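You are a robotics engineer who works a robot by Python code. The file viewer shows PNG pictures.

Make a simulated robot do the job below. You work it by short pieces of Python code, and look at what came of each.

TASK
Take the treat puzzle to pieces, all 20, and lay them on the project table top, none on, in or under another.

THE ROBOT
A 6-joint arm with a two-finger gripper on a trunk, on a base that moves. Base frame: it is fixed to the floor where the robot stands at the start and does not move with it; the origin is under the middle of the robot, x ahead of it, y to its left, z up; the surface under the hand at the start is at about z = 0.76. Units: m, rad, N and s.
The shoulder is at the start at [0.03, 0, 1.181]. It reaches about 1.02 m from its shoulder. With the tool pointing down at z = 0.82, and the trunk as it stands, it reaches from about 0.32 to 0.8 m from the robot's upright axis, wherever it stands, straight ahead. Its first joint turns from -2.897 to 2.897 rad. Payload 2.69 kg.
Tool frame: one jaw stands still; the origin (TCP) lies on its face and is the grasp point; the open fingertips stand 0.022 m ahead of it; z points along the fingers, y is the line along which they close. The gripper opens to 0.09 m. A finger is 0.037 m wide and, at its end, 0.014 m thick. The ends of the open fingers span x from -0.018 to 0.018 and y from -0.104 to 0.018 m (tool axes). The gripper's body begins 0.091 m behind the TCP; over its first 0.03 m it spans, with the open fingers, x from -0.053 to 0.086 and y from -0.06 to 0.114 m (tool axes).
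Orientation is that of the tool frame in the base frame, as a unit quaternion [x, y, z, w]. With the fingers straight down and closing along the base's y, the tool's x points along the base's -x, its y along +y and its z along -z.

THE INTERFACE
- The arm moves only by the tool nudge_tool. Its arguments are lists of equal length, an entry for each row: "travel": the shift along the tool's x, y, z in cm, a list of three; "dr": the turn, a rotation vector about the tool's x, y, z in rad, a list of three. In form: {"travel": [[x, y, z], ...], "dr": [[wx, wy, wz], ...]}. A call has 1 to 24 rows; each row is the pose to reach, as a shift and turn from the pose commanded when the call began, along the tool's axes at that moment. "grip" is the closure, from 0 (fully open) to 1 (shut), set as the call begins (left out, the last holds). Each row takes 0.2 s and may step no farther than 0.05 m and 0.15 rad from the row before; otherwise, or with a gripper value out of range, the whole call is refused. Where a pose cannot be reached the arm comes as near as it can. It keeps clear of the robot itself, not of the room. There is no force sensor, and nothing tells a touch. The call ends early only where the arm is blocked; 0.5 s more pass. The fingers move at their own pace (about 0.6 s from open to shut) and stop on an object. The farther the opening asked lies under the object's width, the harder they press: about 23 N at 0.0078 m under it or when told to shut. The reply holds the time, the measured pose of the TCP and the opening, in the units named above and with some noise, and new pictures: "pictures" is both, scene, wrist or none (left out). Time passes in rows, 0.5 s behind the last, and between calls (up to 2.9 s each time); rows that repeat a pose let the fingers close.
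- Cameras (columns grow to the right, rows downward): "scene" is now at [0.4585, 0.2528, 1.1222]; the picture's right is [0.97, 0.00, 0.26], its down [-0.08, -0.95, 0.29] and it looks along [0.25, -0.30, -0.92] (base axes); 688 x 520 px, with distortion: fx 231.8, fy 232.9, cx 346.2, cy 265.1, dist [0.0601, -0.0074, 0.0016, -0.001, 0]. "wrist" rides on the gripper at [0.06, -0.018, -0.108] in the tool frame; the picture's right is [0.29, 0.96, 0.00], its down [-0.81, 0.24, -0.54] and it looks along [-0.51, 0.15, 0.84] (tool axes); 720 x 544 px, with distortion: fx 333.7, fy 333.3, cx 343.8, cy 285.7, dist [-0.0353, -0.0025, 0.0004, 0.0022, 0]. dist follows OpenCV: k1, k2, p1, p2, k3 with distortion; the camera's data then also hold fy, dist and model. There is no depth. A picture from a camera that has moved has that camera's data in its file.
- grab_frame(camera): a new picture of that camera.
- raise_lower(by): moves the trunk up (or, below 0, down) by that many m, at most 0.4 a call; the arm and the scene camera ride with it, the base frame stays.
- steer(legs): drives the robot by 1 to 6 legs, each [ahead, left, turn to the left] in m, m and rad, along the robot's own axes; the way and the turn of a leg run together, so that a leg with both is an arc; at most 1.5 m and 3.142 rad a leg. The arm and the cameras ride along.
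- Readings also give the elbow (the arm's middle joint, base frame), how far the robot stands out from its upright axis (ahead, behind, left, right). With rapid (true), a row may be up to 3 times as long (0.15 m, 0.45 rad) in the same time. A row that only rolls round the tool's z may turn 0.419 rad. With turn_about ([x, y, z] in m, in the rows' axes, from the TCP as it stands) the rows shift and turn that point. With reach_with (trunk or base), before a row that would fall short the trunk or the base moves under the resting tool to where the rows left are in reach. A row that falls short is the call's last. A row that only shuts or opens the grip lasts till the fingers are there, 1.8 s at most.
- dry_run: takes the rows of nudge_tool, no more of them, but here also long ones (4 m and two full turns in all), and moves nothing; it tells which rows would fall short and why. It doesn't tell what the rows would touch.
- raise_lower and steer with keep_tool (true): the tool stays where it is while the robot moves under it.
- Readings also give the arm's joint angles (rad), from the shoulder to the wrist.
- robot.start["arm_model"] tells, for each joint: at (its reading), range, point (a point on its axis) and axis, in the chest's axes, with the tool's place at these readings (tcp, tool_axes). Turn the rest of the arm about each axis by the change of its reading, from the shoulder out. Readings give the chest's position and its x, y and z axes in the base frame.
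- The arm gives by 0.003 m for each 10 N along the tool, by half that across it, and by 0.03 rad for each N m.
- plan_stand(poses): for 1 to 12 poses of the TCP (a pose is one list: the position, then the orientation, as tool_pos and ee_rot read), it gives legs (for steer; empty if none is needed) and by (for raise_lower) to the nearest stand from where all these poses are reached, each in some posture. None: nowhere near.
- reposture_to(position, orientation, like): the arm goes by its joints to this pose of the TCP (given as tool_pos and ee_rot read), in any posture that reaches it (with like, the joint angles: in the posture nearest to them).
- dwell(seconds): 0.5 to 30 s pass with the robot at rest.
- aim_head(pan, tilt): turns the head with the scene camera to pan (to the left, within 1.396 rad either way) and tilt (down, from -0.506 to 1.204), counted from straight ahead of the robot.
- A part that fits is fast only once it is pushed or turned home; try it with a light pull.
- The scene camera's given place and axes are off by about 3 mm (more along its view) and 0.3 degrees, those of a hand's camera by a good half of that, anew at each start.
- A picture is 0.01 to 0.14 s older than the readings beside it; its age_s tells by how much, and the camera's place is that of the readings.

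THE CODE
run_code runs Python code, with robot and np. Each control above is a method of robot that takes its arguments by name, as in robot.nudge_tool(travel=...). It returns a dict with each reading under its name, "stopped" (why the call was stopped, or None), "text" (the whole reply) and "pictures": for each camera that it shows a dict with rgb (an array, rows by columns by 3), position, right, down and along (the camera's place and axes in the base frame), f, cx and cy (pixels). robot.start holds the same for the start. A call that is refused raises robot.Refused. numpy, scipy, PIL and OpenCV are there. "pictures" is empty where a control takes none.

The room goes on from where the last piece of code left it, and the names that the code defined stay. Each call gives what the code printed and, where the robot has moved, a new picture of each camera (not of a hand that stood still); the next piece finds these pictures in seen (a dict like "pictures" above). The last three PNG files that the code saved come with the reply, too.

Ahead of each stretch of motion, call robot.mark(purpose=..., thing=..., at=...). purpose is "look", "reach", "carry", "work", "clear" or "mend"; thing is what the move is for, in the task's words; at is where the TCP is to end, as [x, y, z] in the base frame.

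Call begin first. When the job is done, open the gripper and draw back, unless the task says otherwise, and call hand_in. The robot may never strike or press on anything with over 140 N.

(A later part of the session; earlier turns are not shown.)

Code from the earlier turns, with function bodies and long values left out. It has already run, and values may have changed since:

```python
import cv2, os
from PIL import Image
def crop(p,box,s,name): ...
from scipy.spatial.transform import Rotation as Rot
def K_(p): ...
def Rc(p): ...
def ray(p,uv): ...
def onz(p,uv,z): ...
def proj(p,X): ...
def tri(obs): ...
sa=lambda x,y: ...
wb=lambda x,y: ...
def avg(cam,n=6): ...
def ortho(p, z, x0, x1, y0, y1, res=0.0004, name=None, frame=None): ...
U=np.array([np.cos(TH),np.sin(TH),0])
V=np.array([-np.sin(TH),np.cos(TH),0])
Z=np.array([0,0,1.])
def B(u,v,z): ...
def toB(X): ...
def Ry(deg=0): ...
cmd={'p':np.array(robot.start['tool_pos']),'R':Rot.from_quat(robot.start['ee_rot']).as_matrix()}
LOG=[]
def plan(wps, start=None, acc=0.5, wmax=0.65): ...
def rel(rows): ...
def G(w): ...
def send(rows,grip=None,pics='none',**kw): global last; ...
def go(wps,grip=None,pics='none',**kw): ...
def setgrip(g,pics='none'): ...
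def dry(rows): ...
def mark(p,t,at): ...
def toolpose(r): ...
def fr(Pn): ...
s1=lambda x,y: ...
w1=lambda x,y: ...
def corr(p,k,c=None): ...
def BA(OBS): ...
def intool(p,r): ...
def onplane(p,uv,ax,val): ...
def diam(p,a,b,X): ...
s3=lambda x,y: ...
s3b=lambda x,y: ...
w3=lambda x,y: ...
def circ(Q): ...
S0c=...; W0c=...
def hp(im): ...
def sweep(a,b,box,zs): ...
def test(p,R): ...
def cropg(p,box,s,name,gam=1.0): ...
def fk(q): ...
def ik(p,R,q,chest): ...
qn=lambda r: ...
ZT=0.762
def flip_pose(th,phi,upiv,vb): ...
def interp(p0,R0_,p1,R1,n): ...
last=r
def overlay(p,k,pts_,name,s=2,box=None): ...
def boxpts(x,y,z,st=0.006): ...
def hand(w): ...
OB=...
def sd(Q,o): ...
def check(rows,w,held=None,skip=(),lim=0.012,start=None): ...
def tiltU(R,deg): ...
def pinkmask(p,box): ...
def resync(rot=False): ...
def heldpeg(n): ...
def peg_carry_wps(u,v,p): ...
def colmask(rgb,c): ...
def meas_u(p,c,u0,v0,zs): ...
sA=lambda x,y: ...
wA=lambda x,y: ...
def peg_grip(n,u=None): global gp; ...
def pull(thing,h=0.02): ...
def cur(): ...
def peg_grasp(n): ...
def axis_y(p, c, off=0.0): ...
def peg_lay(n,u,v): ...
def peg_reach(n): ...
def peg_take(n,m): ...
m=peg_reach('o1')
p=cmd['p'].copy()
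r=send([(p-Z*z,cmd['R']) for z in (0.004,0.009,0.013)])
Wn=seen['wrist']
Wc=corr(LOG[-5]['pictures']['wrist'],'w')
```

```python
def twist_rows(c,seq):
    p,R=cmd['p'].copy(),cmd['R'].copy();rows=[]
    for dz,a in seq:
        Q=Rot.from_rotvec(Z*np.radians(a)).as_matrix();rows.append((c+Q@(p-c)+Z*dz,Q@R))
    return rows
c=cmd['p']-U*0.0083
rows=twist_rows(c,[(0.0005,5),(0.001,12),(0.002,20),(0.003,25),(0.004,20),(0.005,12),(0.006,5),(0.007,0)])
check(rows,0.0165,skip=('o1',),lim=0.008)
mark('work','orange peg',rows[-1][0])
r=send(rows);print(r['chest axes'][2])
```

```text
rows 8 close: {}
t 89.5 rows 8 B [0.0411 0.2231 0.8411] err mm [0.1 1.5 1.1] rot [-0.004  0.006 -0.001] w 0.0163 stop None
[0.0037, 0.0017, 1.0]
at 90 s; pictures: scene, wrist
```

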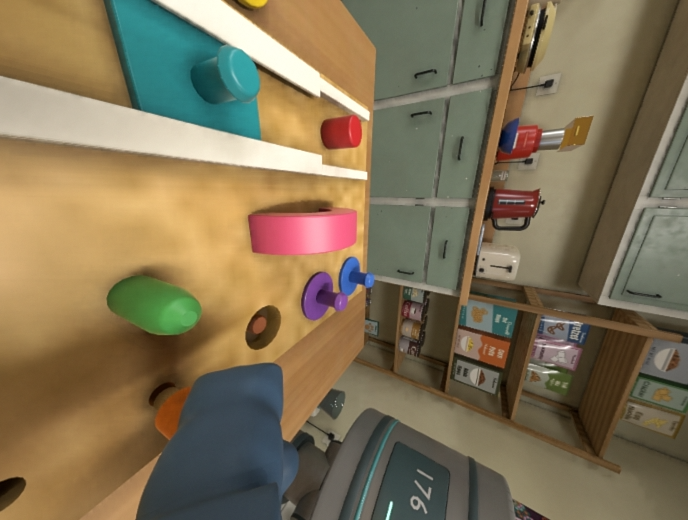

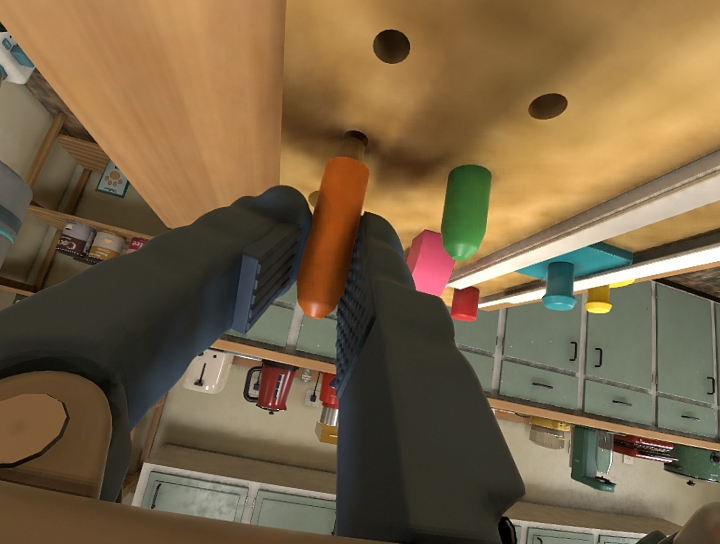

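```python
def peg_lay(n,u,v):
    OB.pop(n,None);a=21 if n[0]=='o' else 17;name=('orange' if n[0]=='o' else 'green')+' peg'
    pl=B(u+0.009,v,ZT+0.022*np.cos(np.radians(a))+0.0165*np.sin(np.radians(a))+0.0026);p=cmd['p'].copy()
    rows=plan([(p+Z*0.014,None,0.08,0.006),(p+Z*0.03+V*0.04,tiltU(Ry(-90),-40),0.18,0.02),(pl+Z*0.06-V*0.015,tiltU(Ry(-90),a-5),0.23,0.04),(pl+Z*0.012,tiltU(Ry(-90),a),0.12),(pl,None,0.04)])
    res=check(rows,0.017,heldpeg(n),lim=0.008)
    assert all(k[1] in('table','board') and v_[0]>-0.001 or v_[0]>0.004 for k,v_ in res.items()),res
    mark('carry',name,pl);send(rows)
    mark('clear',name,pl+Z*0.04)
    r=send([(cmd['p'],cmd['R']),(cmd['p']+U*0.002,cmd['R'])],grip=G(0.028),pics='both')
    OB['L_'+n]=('b',(u-0.009,u+0.009),(v-0.02,v+0.055),(ZT,ZT+0.017))
    Image.fromarray(r['pictures']['wrist']['rgb']).save('b.png')
    return r
def pull(thing,rad=0.0083):
    p=cmd['p'].copy();mark('work',thing,p+Z*0.018)
    rows=twist_rows(p-cmd['R'][:,1]*rad,[(0.0015,2),(0.003,7),(0.0045,13),(0.006,17),(0.008,13),(0.011,7),(0.014,2),(0.018,0)])
    r=send(rows,pics='both');print('chest',r['chest axes'][2]);return r
r=peg_lay('o1',-0.031,0.455)
m=peg_reach('g1')
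r=peg_take('g1',m)
```

```text
rows 15 close: {('held', 'board'): (0.0054, 0), ('mov', 'table'): (0.0011, 14), ('fix', 'table'): (0.0021, 14), ('held', 'table'): (0.0079, 14)}
t 92.8 rows 15 B [-0.0235  0.4555  0.7912] err mm [-1.4  0.8  0.1] rot [-0.006 -0.005  0.005] w 0.0163 stop None
t 94.3 rows 2 B [-0.0225  0.4547  0.7907] err mm [-2.5  0.1 -0.4] rot [-0.007 -0.003  0.004] w 0.0283 stop None
rows 13 close: {('fix', 'table'): (0.0061, 0), ('fix', 'L_o1'): (0.002, 0), ('mov', 'table'): (0.0052, 0)}
t 97.3 rows 13 B [0.0967 0.2513 0.844 ] err mm [-0.5  0.9 -0.5] rot [-0.004  0.001  0.003] w 0.0312 stop None
expected [0.0846 0.2212 0.8237] 
 [[0.0839 0.0841 0.084  0.0841 0.0841 0.0842]
 [0.0162 0.0166 0.0164 0.0169 0.0166 0.0163]]
t 98.5 rows 4 B [0.0929 0.2228 0.8167] err mm [-0.6  0.7  0.5] rot [-0.004 -0.     0.007] w 0.0312 stop None
gap -0.00024999999999989093 6 by pose -0.00020913193526310957
t 99.2 rows 2 B [0.0926 0.2228 0.8163] err mm [-1.3  0.8  0.1] rot [-0.004 -0.     0.007] w 0.0164 stop None
t 101.3 rows 8 B [0.0914 0.2222 0.8354] err mm [-2.6  0.4  1.2] rot [-0.001 -0.002  0.01 ] w 0.0164 stop None
chest [0.0038, 0.0017, 1.0]
at 101 s; pictures: scene, wrist, b.png
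```

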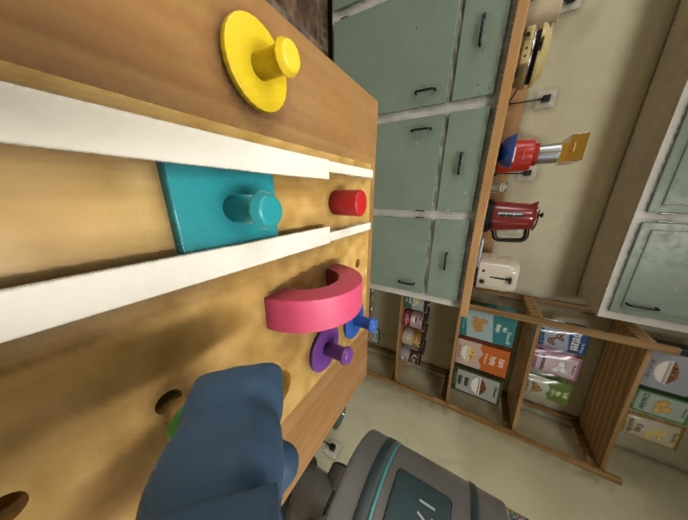

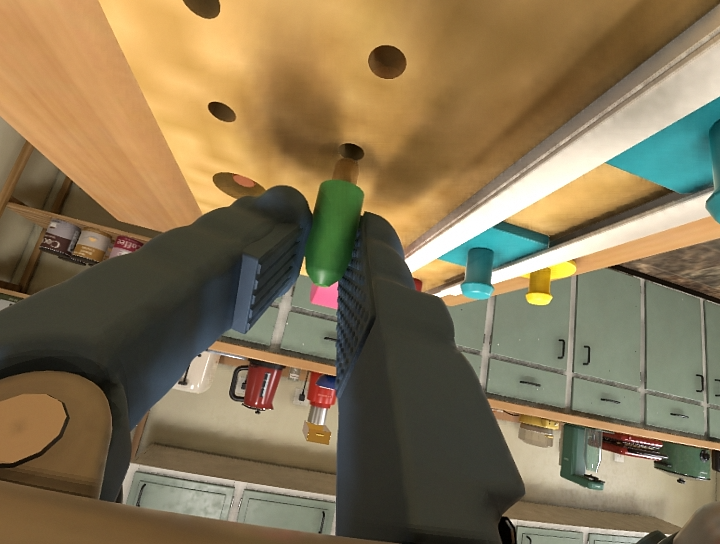

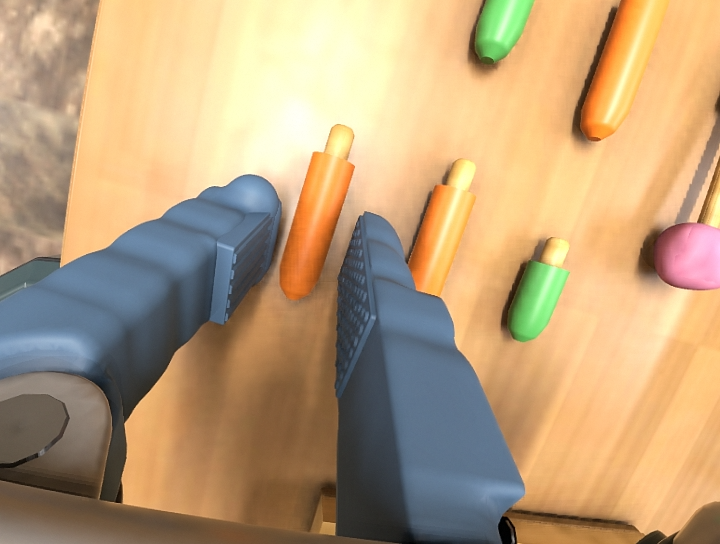

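```python
r=peg_lay('g1',-0.033,0.555)
ga=B(0.118,0.117,0.833);pre=ga+Z*0.04+U*0.005;p=cmd['p'].copy()
rows=plan([(p+Z*0.04-V*0.004,None,0.12,0.02),(pre+Z*0.02+V*0.04,Ry(-90),0.23,0.03),(pre,None,0.15)])
check(rows,0.042,lim=0.008)
mark('reach','arch',ga)
r=send(rows,grip=G(0.042))
```

```text
rows 14 close: {('fix', 'table'): (0.0022, 13), ('mov', 'table'): (0.0012, 13)}
t 104.5 rows 14 B [-0.0263  0.5527  0.7888] err mm [-2.6 -1.8 -1.7] rot [-0.004 -0.003  0.004] w 0.0164 stop None
t 105.7 rows 2 B [-0.023   0.5539  0.7901] err mm [-1.2 -0.9 -0.4] rot [-0.006 -0.     0.003] w 0.0285 stop None
rows 14 close: {('fix', 'table'): (0.0066, 0), ('fix', 'L_g1'): (0.002, 0), ('mov', 'table'): (0.0056, 0)}
t 109.1 rows 14 B [0.1227 0.116  0.8737] err mm [-0.5 -1.   0.7] rot [-0.003 -0.005  0.009] w 0.0424 stop None
at 109 s; pictures: scene, wrist, b.png
```

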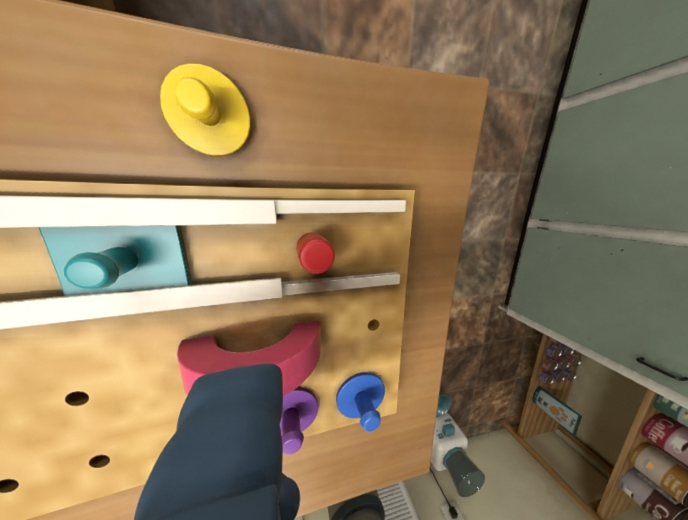

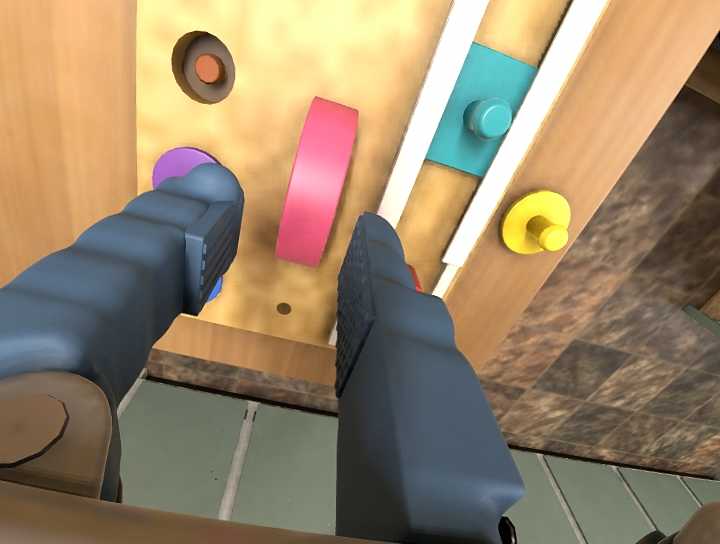

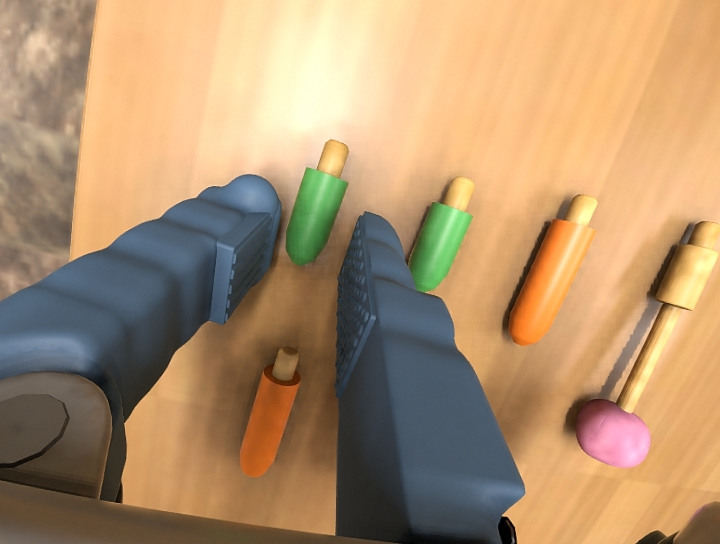

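```python
S11,W11=seen['scene'],seen['wrist'];S11c,W11c=corr(S11,'s'),corr(W11,'w')
crop(S11,(40,50,500,500),3,'a.png');crop(W11,(130,10,590,360),3,'b.png')
def pm(rgb):
    h=cv2.cvtColor(rgb,cv2.COLOR_RGB2HSV).astype(int);return (h[...,0]>=160)&(h[...,0]<=178)&(h[...,1]>70)
m=pm(W11['rgb']).astype(np.float32);us=np.arange(0.08,0.13,0.0001)
for a in (20,40,60,90,110):
    v_=0.117+0.046*np.cos(np.radians(a));z_=0.7865+0.046*np.sin(np.radians(a))
    uv=proj(W11c,np.array([B(u,v_,z_) for u in us])).astype(np.float32);s=cv2.remap(m,uv[None,:,0],uv[None,:,1],cv2.INTER_LINEAR)[0]>0.5
    if s.any():print(a,us[s].min().round(4),us[s].max().round(4))
```

```text
20 0.092 0.1146
40 0.0916 0.1148
60 0.0919 0.1152
90 0.0919 0.1152
110 0.0922 0.1151
at 109 s; pictures: a.png, b.png
```

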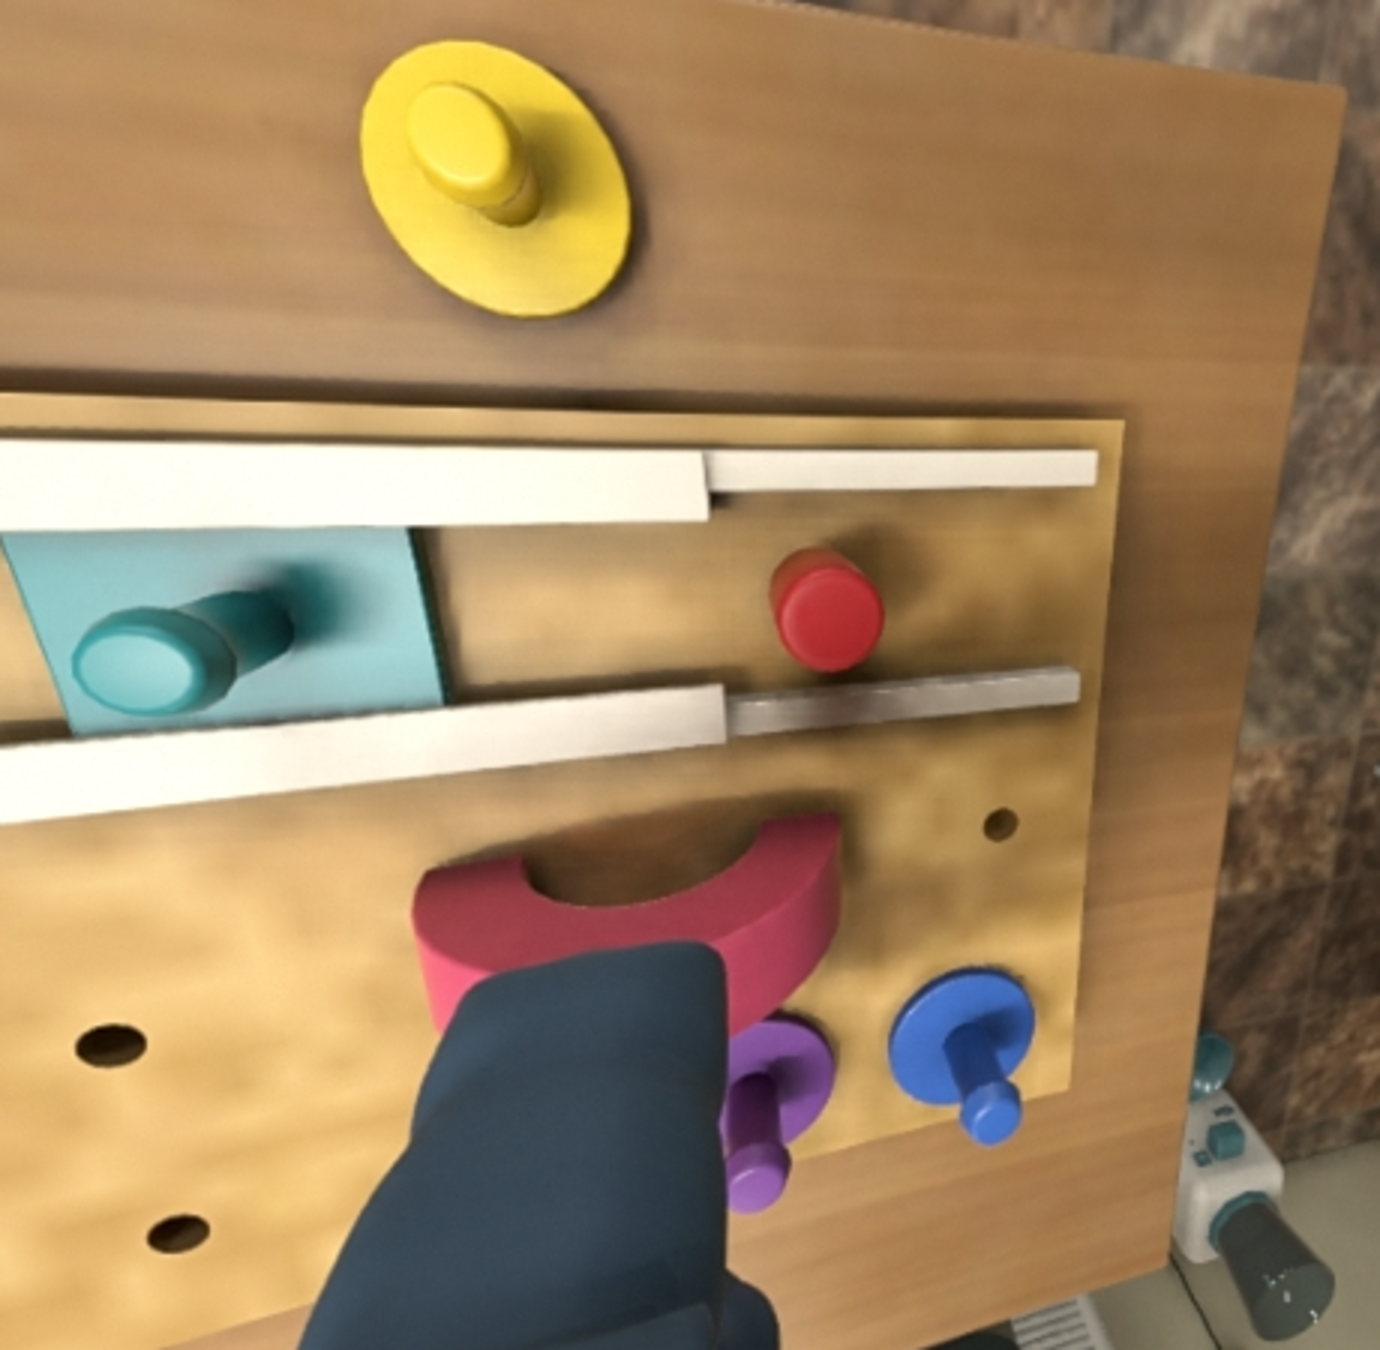

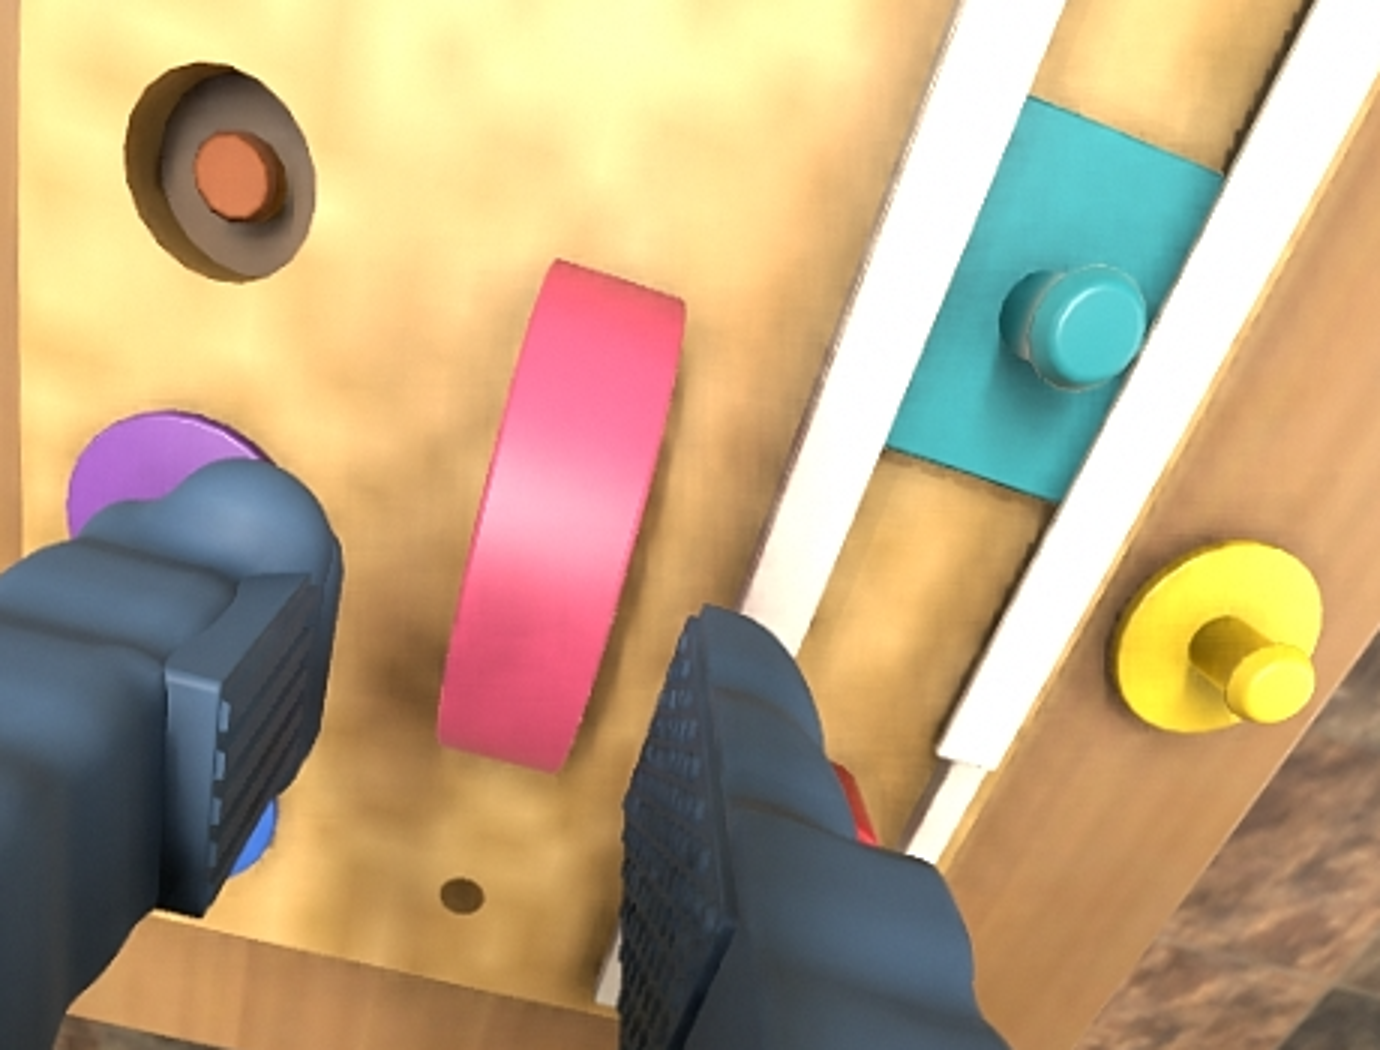

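```python
ga=B(0.1162,0.117,0.832)
r=go([(ga+U*0.003+Z*0.008,None,0.1,0.006),(ga,None,0.04)],grip=G(0.036))
e=toB(cur())[0]-0.1157
send([(cmd['p']-U*float(np.clip(e,-0.002,0.002)),cmd['R'])]*2,grip=1.0);print(last['chest axes'][2])
p=cmd['p'].copy();mark('work','arch',p+Z*0.008)
r=send([(p+Z*z,cmd['R']) for z in (0.0015,0.003,0.0045,0.006,0.008)]);print(r['chest axes'][2])
```

```text
t 110.2 rows 4 B [0.1175 0.1164 0.8339] err mm [ 1.1 -0.8  1.9] rot [-0.005 -0.004  0.009] w 0.0365 stop None
t 110.9 rows 2 B [0.1144 0.1159 0.8337] err mm [-0.2 -1.1  1.7] rot [-0.005 -0.004  0.009] w 0.0235 stop None
[0.0038, 0.0002, 1.0]
t 112.2 rows 5 B [0.1136 0.1161 0.8417] err mm [-1.  -0.7  1.7] rot [-0.005 -0.004  0.007] w 0.0235 stop None
[0.004, 0.0002, 1.0]
at 112 s; pictures: scene, wrist
```

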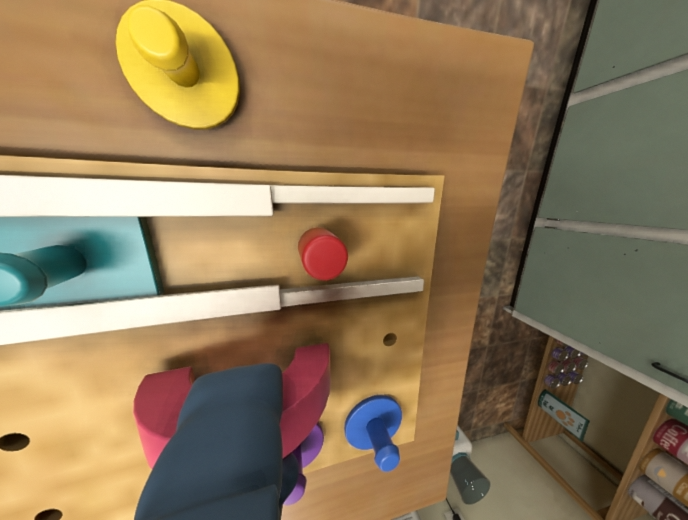

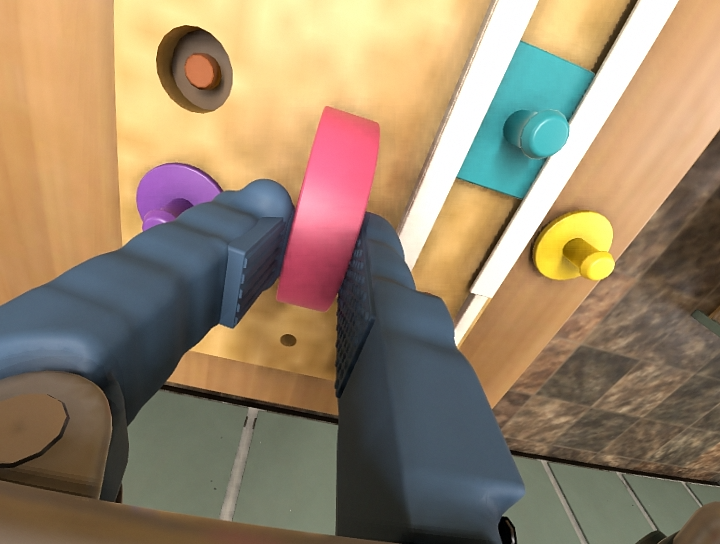

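```python
def blob(p,uv,r=9):
    g=p['rgb'].astype(float).mean(2);x,y=int(uv[0]),int(uv[1]);s=g[y-r:y+r+1,x-r:x+r+1];w=(s<(s.min()+np.median(np.r_[s[0],s[-1]]))/2).astype(float)
    yy,xx=np.mgrid[y-r:y+r+1,x-r:x+r+1];return np.array([(xx*w).sum(),(yy*w).sum()])/w.sum()
Sn,Wn=seen['scene'],seen['wrist']
print('before',toB(tri([(S11c,blob(S11,(373,325))),(W11c,blob(W11,(284,309)))])[0]))
print('now',toB(tri([(corr(Sn,'s'),blob(Sn,(390,340))),(corr(Wn,'w'),blob(Wn,(288,340),11))])[0]))
def fro(p,k,z,box,res=0.0004): return ortho(corr(p,k),z,*box,res,frame=fr)
bx=(0.0,0.30,-0.08,0.25)
Image.fromarray(np.hstack([fro(S11,'s',0.7865,bx),fro(Sn,'s',0.7865,bx)])).save('a.png')
```

```text
before [0.1037 0.0242 0.7858]
now [0.1046 0.025  0.7864]
at 112 s; pictures: a.png
```

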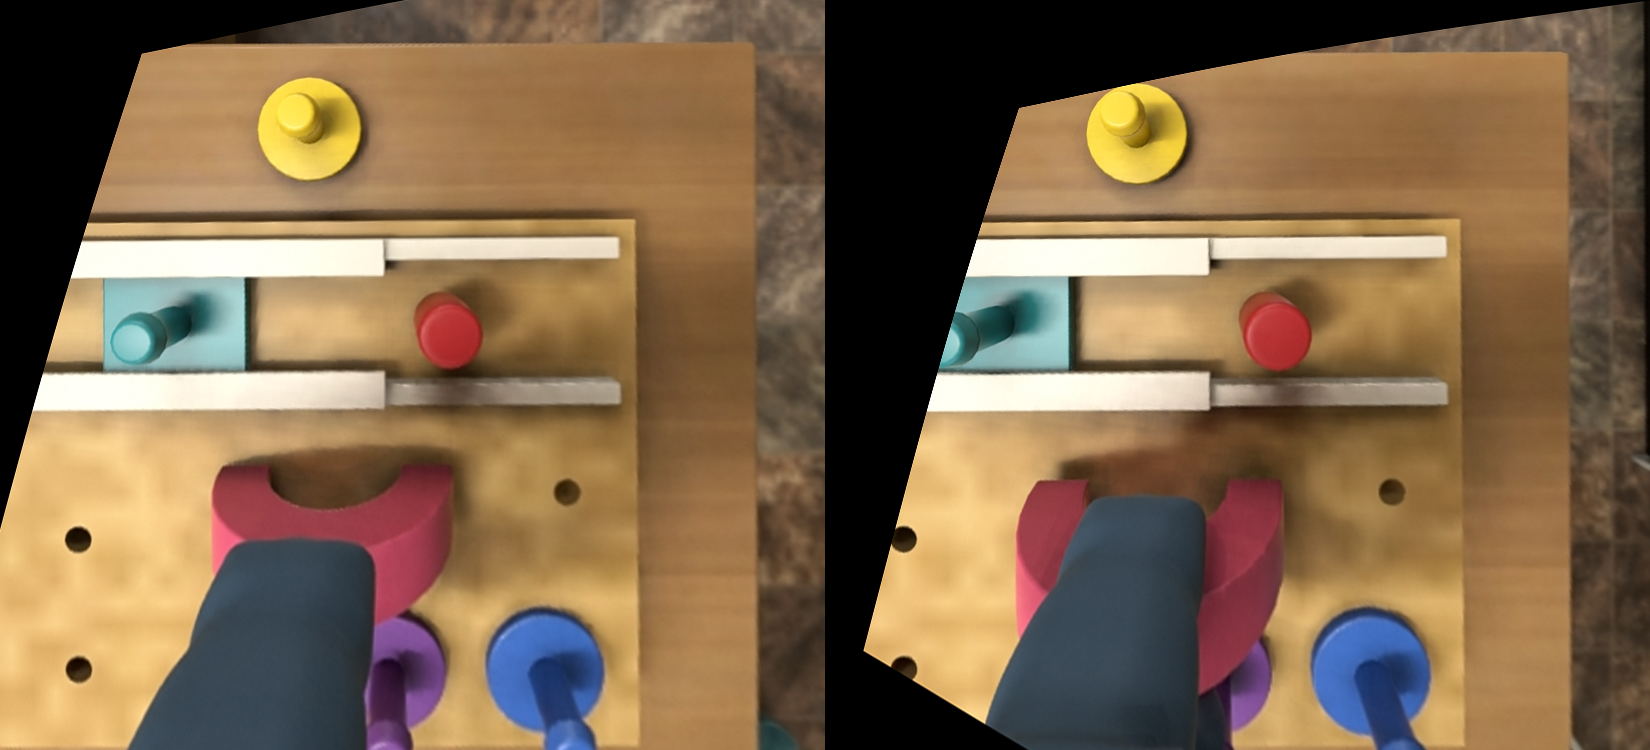

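```python
OB.pop('arch');p=cmd['p'].copy()
mark('carry','arch',B(0.17,0.42,0.82))
rows=[(p+Z*z,cmd['R']) for z in (0.002,0.005,0.009)]+plan([(p+Z*0.03,None,0.1,0.012),(p+Z*0.036+V*0.09,None,0.15)],start=(p+Z*0.009,cmd['R']))
r=send(rows)
```

```text
t 114.2 rows 8 B [0.1153 0.2085 0.8765] err mm [1.1 1.3 0.5] rot [-0.006 -0.002  0.007] w 0.0235 stop None
at 114 s; pictures: scene, wrist
```

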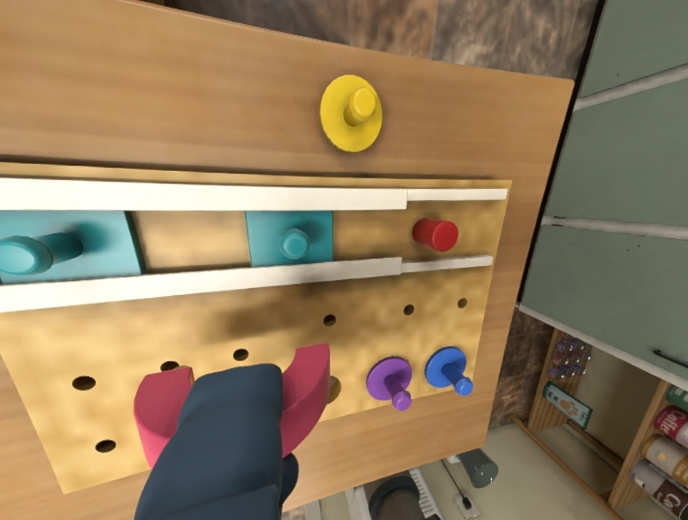

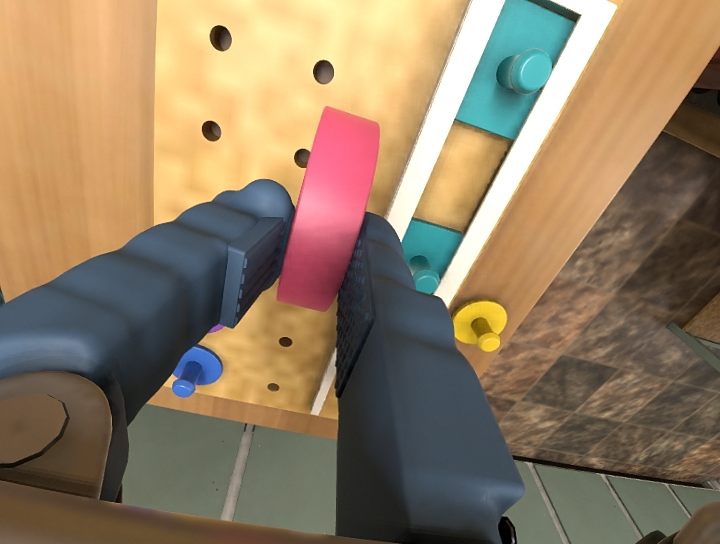

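```python
pl=B(0.165+0.0117,0.425,0.822)
helda=boxpts((-.046,.046),(-.0235,0),(0.002,0.06),0.008)
rows=plan([(pl+Z*0.055,None,0.2,0.035),(pl+Z*0.01,None,0.1),(pl,None,0.025)])
check(rows,0.0235,helda);dry(rows)
mark('carry','arch',pl)
r=send(rows);print(r['chest axes'][2])
```

```text
rows 11 close: {('held', 'wand'): (0.009, 10), ('held', 'table'): (0.0, 10)}
every row is in reach
t 117.4 rows 11 B [0.1745 0.4257 0.8235] err mm [-2.1  1.1  1.5] rot [-0.006 -0.002  0.007] w 0.0235 stop None
[0.0041, 0.0018, 1.0]
at 117 s; pictures: scene, wrist
```

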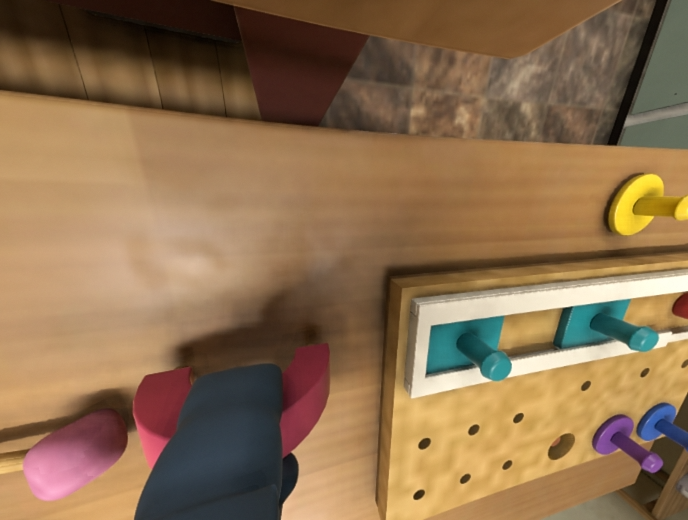

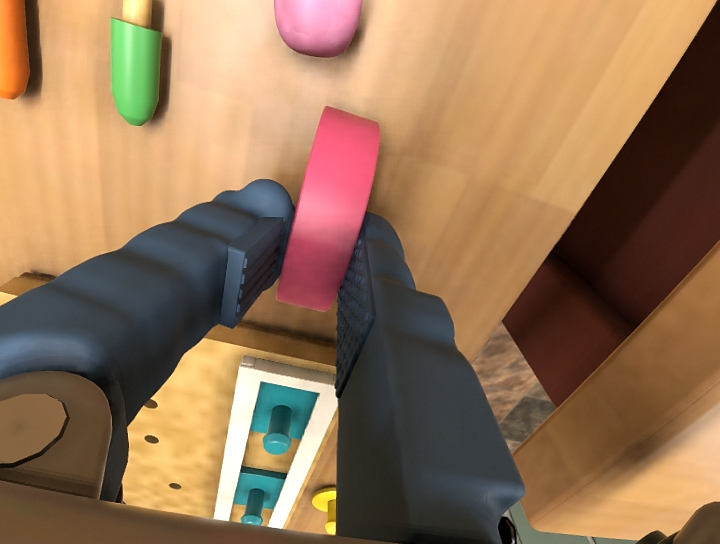

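```python
print('island corner',toB(tri([(S0c,(553,212)),(W0c,(293,438))])[0]),'pom',toB(tri([(corr(seen['scene'],'s'),(76,453)),(corr(seen['wrist'],'w'),(318,15))])[0]))
mark('clear','arch',cmd['p']+Z*0.05)
p=cmd['p']-Z*0.001
r=send([(p,cmd['R']),(p,cmd['R']),(p+U*0.003,cmd['R'])],grip=G(0.033),pics='wrist')
Image.fromarray(r['pictures']['wrist']['rgb']).save('a.png')
```

```text
island corner [0.3298 0.3401 0.8088] pom [0.1415 0.4999 0.7807]
t 118.8 rows 3 B [0.1782 0.4253 0.8209] err mm [-1.4  0.5 -0.1] rot [-0.006 -0.002  0.007] w 0.033 stop None
at 119 s; pictures: scene, wrist, a.png
```

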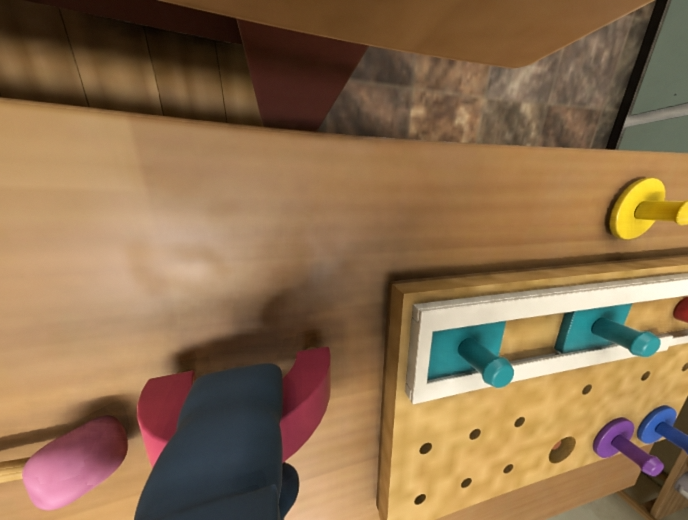

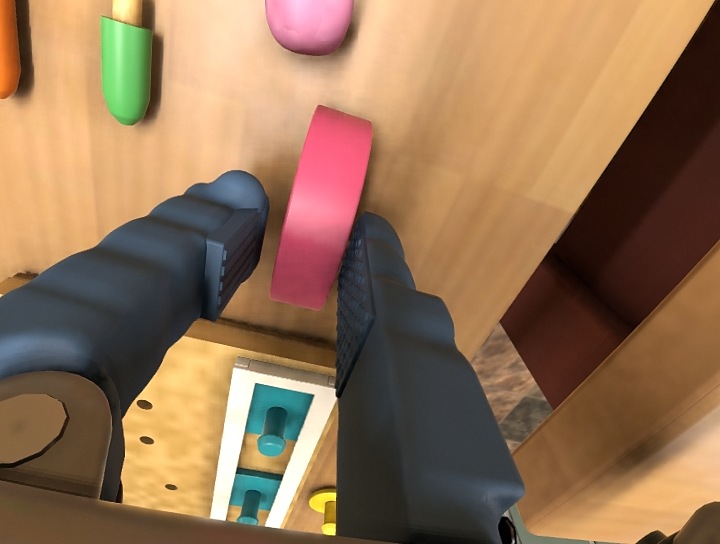

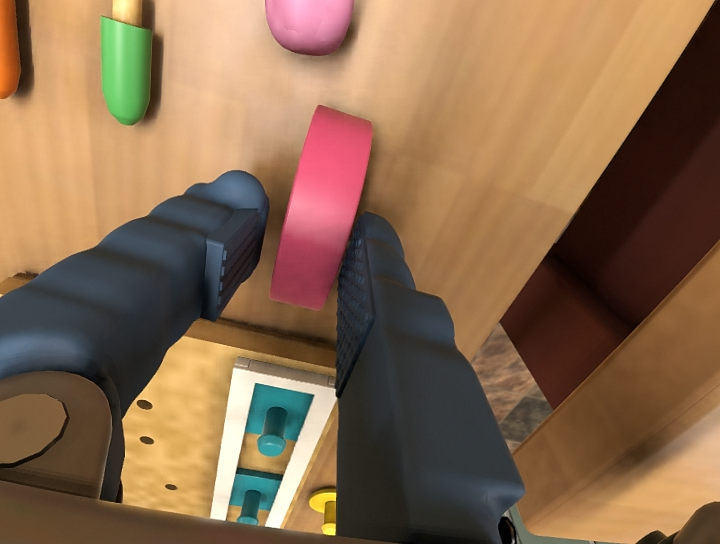

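```python
OB['L_arch']=('b',(0.151,0.176),(0.379,0.472),(ZT,0.822));OB['island']=('b',(0.325,0.9),(0.33,1.2),(0.3,0.84))
OB['yel']=('c',0.253,0.134,0.009,ZT,0.796);OB['yeld']=('c',0.253,0.134,0.023,ZT,0.7695)
def lid_job(n,name,uv,dst,zup):
    g=B(uv[0],uv[1]+0.0088,0.8172);p=cmd['p'].copy();R=cmd['R']
    rows=plan([(p+Z*zup+R[:,1]*0.001,None,0.12,0.02),(g+Z*0.06+V*0.005,Ry(0),0.23,0.035),(g+Z*0.012+V*0.004,None,0.12,0.006),(g,None,0.04)])
    check(rows,0.034,lim=0.006);mark('reach',name,g);send(rows,grip=G(0.034))
    r=setgrip(1.0,pics='wrist');assert 0.013<r['grip_width']<0.019
    Image.fromarray(r['pictures']['wrist']['rgb']).save('a.png')
    OB.pop(n);zg=cur()[2];d=B(dst[0],dst[1]+0.008,zg-0.0228);p=cmd['p'].copy()
    held=boxpts((-.02,.02),(-.028,.012),(0.027,0.036),0.008)
    rows=plan([(p+Z*0.012,None,0.05),(p+Z*0.05,None,0.12,0.025),(np.r_[d[:2],p[2]+0.05],None,0.23,0.03),(d+Z*0.012,None,0.12),(d,None,0.04)])
    check(rows,0.016,held,lim=0.006);mark('carry',name,d);send(rows)
    mark('clear',name,d+Z*0.04)
    r=send([(cmd['p'],cmd['R']),(cmd['p']+V*0.002,cmd['R'])],grip=G(0.028))
    OB['L_'+n]=('c',dst[0],dst[1],0.009,ZT,0.796);OB['Ld_'+n]=('c',dst[0],dst[1],0.023,ZT,0.7695)
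lid_job('pur','purple lid',(0.0358,0.0972),(0.254,0.19),0.04)
```

```text
rows 19 close: {('fix', 'L_arch'): (0.0035, 1), ('mov', 'L_arch'): (0.0034, 0), ('fix', 'pur'): (-0.0008, 18), ('mov', 'blue'): (0.0053, 18)}
t 123.7 rows 19 B [0.0375 0.1082 0.8173] err mm [2.  1.9 0.1] rot [-0.006 -0.001  0.004] w 0.033 stop None
t 124.5 rows 1 B [0.0363 0.1058 0.8186] err mm [ 0.4 -0.3  1.4] rot [-0.006  0.001  0.004] w 0.016 stop None
rows 13 close: {('held', 'board'): (-0.0024, 0), ('held', 'table'): (-0.0022, 12)}
t 127.4 rows 13 B [0.2553 0.1966 0.7963] err mm [ 1.  -1.6  0.5] rot [-0.006  0.001  0.004] w 0.016 stop None
t 129.3 rows 2 B [0.2547 0.1998 0.7962] err mm [ 0.7 -0.3  0.4] rot [-0.006  0.001  0.004] w 0.028 stop None
at 129 s; pictures: scene, wrist, a.png
```

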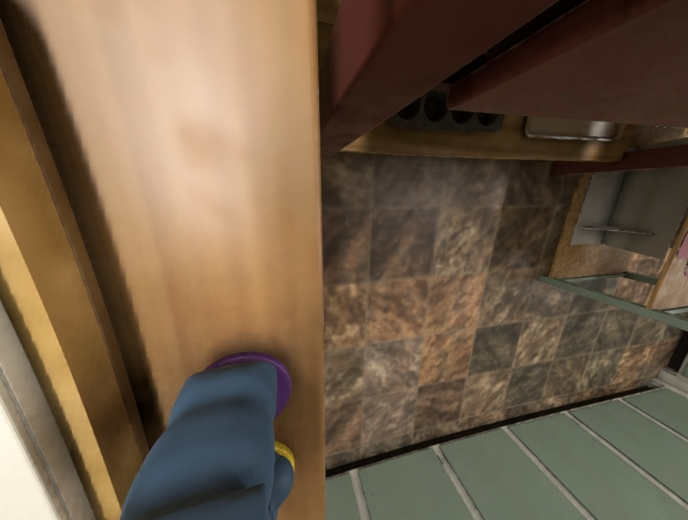

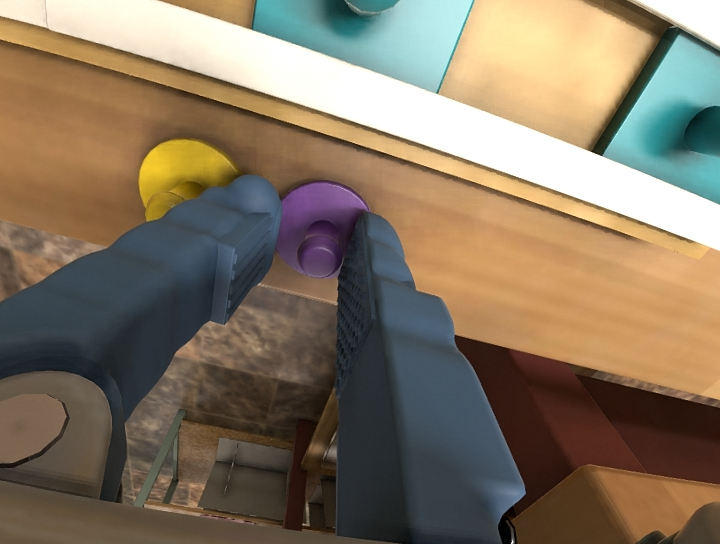

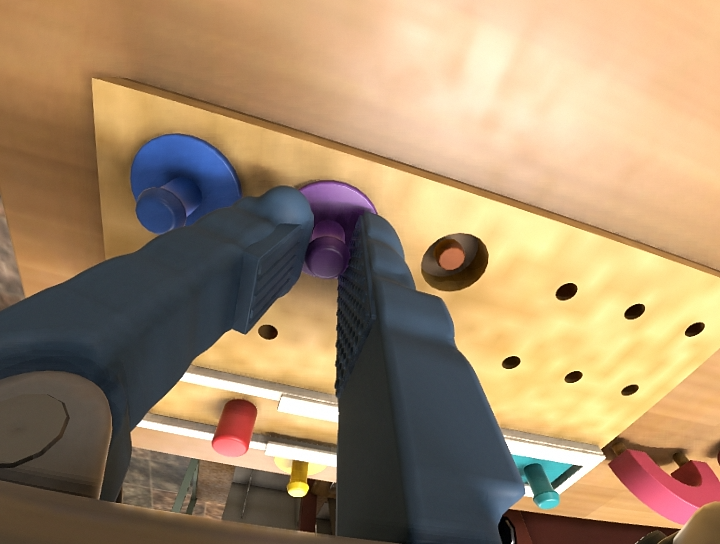

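```python
lid_job('blue','blue lid',(0.0365,0.0345),(0.254,0.078),0.068)
```

```text
rows 13 close: {('fix', 'L_pur'): (0.0011, 0), ('mov', 'yel'): (0.0009, 0), ('fix', 'blue'): (-0.0001, 12)}
t 133.0 rows 13 B [0.0388 0.0414 0.8165] err mm [ 2.  -2.3 -0.7] rot [-0.006  0.001  0.004] w 0.034 stop None
t 133.8 rows 1 B [0.0387 0.0412 0.8163] err mm [ 1.8 -2.5 -0.9] rot [-0.006  0.003  0.004] w 0.0156 stop None
rows 13 close: {('held', 'board'): (-0.0025, 0), ('held', 'table'): (-0.0045, 12)}
t 136.9 rows 13 B [0.2554 0.0876 0.7941] err mm [1.6 1.3 0.6] rot [-0.006  0.003  0.004] w 0.0156 stop None
t 137.8 rows 2 B [0.256 0.088 0.795] err mm [ 2.  -0.4  1.5] rot [-0.006  0.001  0.006] w 0.0277 stop None
at 138 s; pictures: scene, wrist, a.png
```

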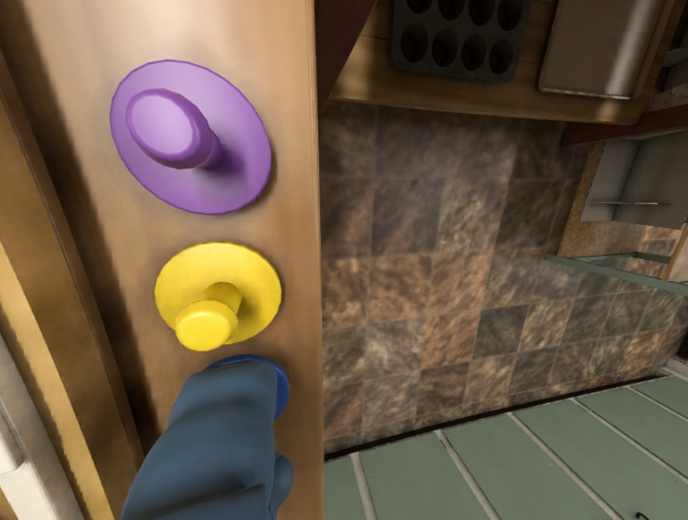

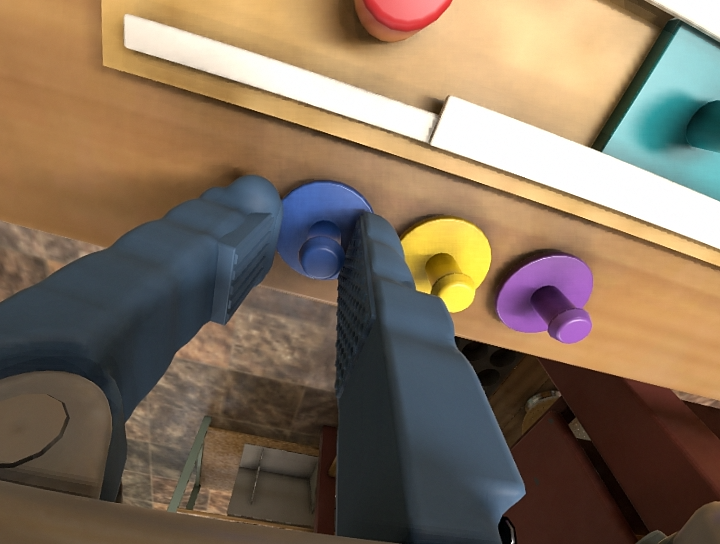

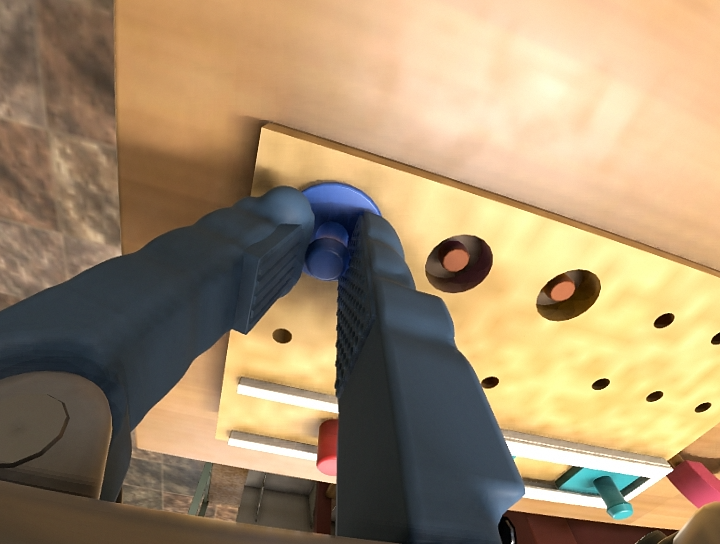

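```python
OB['railN']=('b',(0.140,0.154),(0.0996,0.333),(0.786,0.797));OB['railF']=('b',(0.19,0.205),(0.0996,0.333),(0.786,0.797))
OB['railN0']=('b',(0.141,0.149),(0.006,0.1),(0.786,0.7935));OB['railF0']=('b',(0.197,0.205),(0.006,0.1),(0.786,0.7935))
OB['red']=('c',0.174,0.0755,0.010,0.786,0.816)
gs=B(0.174+0.0103,0.0755,0.8178);pre=gs+Z*0.032+U*0.004;p=cmd['p'].copy()
rows=plan([(p+Z*0.05+V*0.001,None,0.12,0.015),(pre+Z*0.008+U*0.01,Ry(-80),0.2,0.01),(pre,Ry(-90),0.1)])
check(rows,0.033,lim=0.008);mark('reach','red stop',gs)
r=send(rows,grip=G(0.033))
```

```text
rows 16 close: {('fix', 'L_blue'): (0.0011, 0), ('fix', 'Ld_blue'): (0.0066, 0), ('mov', 'Ld_blue'): (0.0056, 0)}
t 141.4 rows 16 B [0.1902 0.0756 0.8491] err mm [ 1.9 -0.2 -0.7] rot [ 0.001 -0.002  0.009] w 0.0328 stop None
at 141 s; pictures: scene, wrist
```

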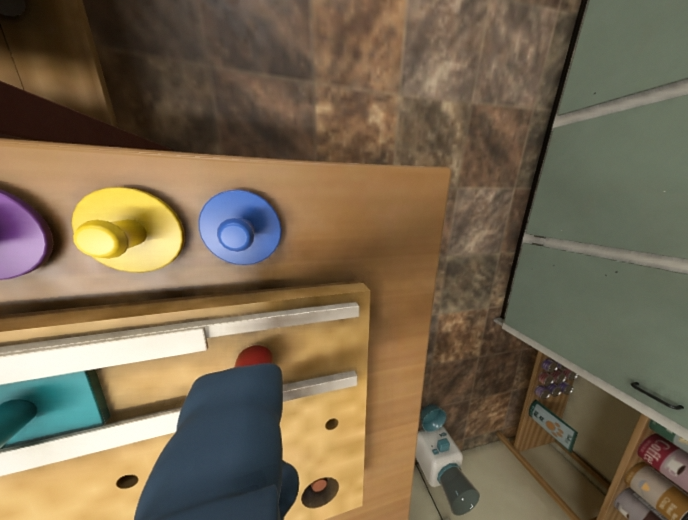

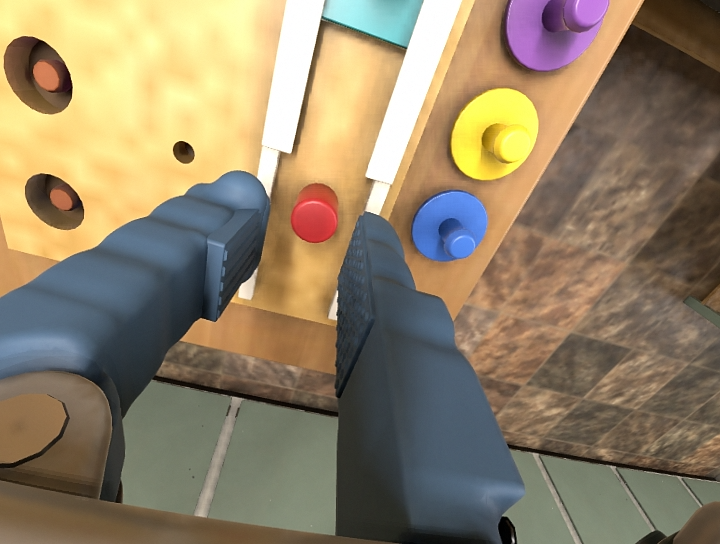

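```python
S12,W12=seen['scene'],seen['wrist'];S12c,W12c=corr(S12,'s'),corr(W12,'w')
m=meas_u(W12,'r',0.174,0.0755,np.arange(0.796,0.816,0.004));print(m.T,toB(onz(W12c,(313.5,222),0.8155)))
uc=np.median(m[:,0]);assert abs(uc-0.174)<0.003
gs=B(uc+0.0103,0.0745,0.8178)
r=go([(gs+U*0.003+Z*0.008,None,0.08,0.005),(gs,None,0.04)])
e=toB(cur())[0]-(uc+0.0103)
send([(cmd['p']-U*float(np.clip(e,-0.002,0.002)),cmd['R'])]*2,grip=1.0);print(last['chest axes'][2])
p=cmd['p'].copy();mark('work','red stop',p+Z*0.018)
rows=twist_rows(p-U*0.01,[(0.0015,1),(0.003,4),(0.0045,9),(0.006,14),(0.008,12),(0.011,7),(0.014,2),(0.019,0)])
r=send(rows);print(r['chest axes'][2])
```

```text
[[0.1756 0.174  0.1731 0.1729 0.173 ]
 [0.0153 0.0158 0.0208 0.0211 0.0212]] [0.1729 0.0755 0.8155]
t 142.7 rows 4 B [0.1851 0.0756 0.8199] err mm [1.8 0.8 2.1] rot [ 0.001 -0.002  0.01 ] w 0.0328 stop None
t 143.1 rows 2 B [0.1845 0.0757 0.8197] err mm [3.  0.7 1.9] rot [ 0.001 -0.004  0.01 ] w 0.0204 stop None
[0.0043, -0.0001, 1.0]
t 145.2 rows 8 B [0.1837 0.0749 0.8379] err mm [2.  0.1 1.1] rot [-0.005 -0.004  0.007] w 0.02 stop None
[0.004, 0.0, 1.0]
at 145 s; pictures: scene, wrist
```

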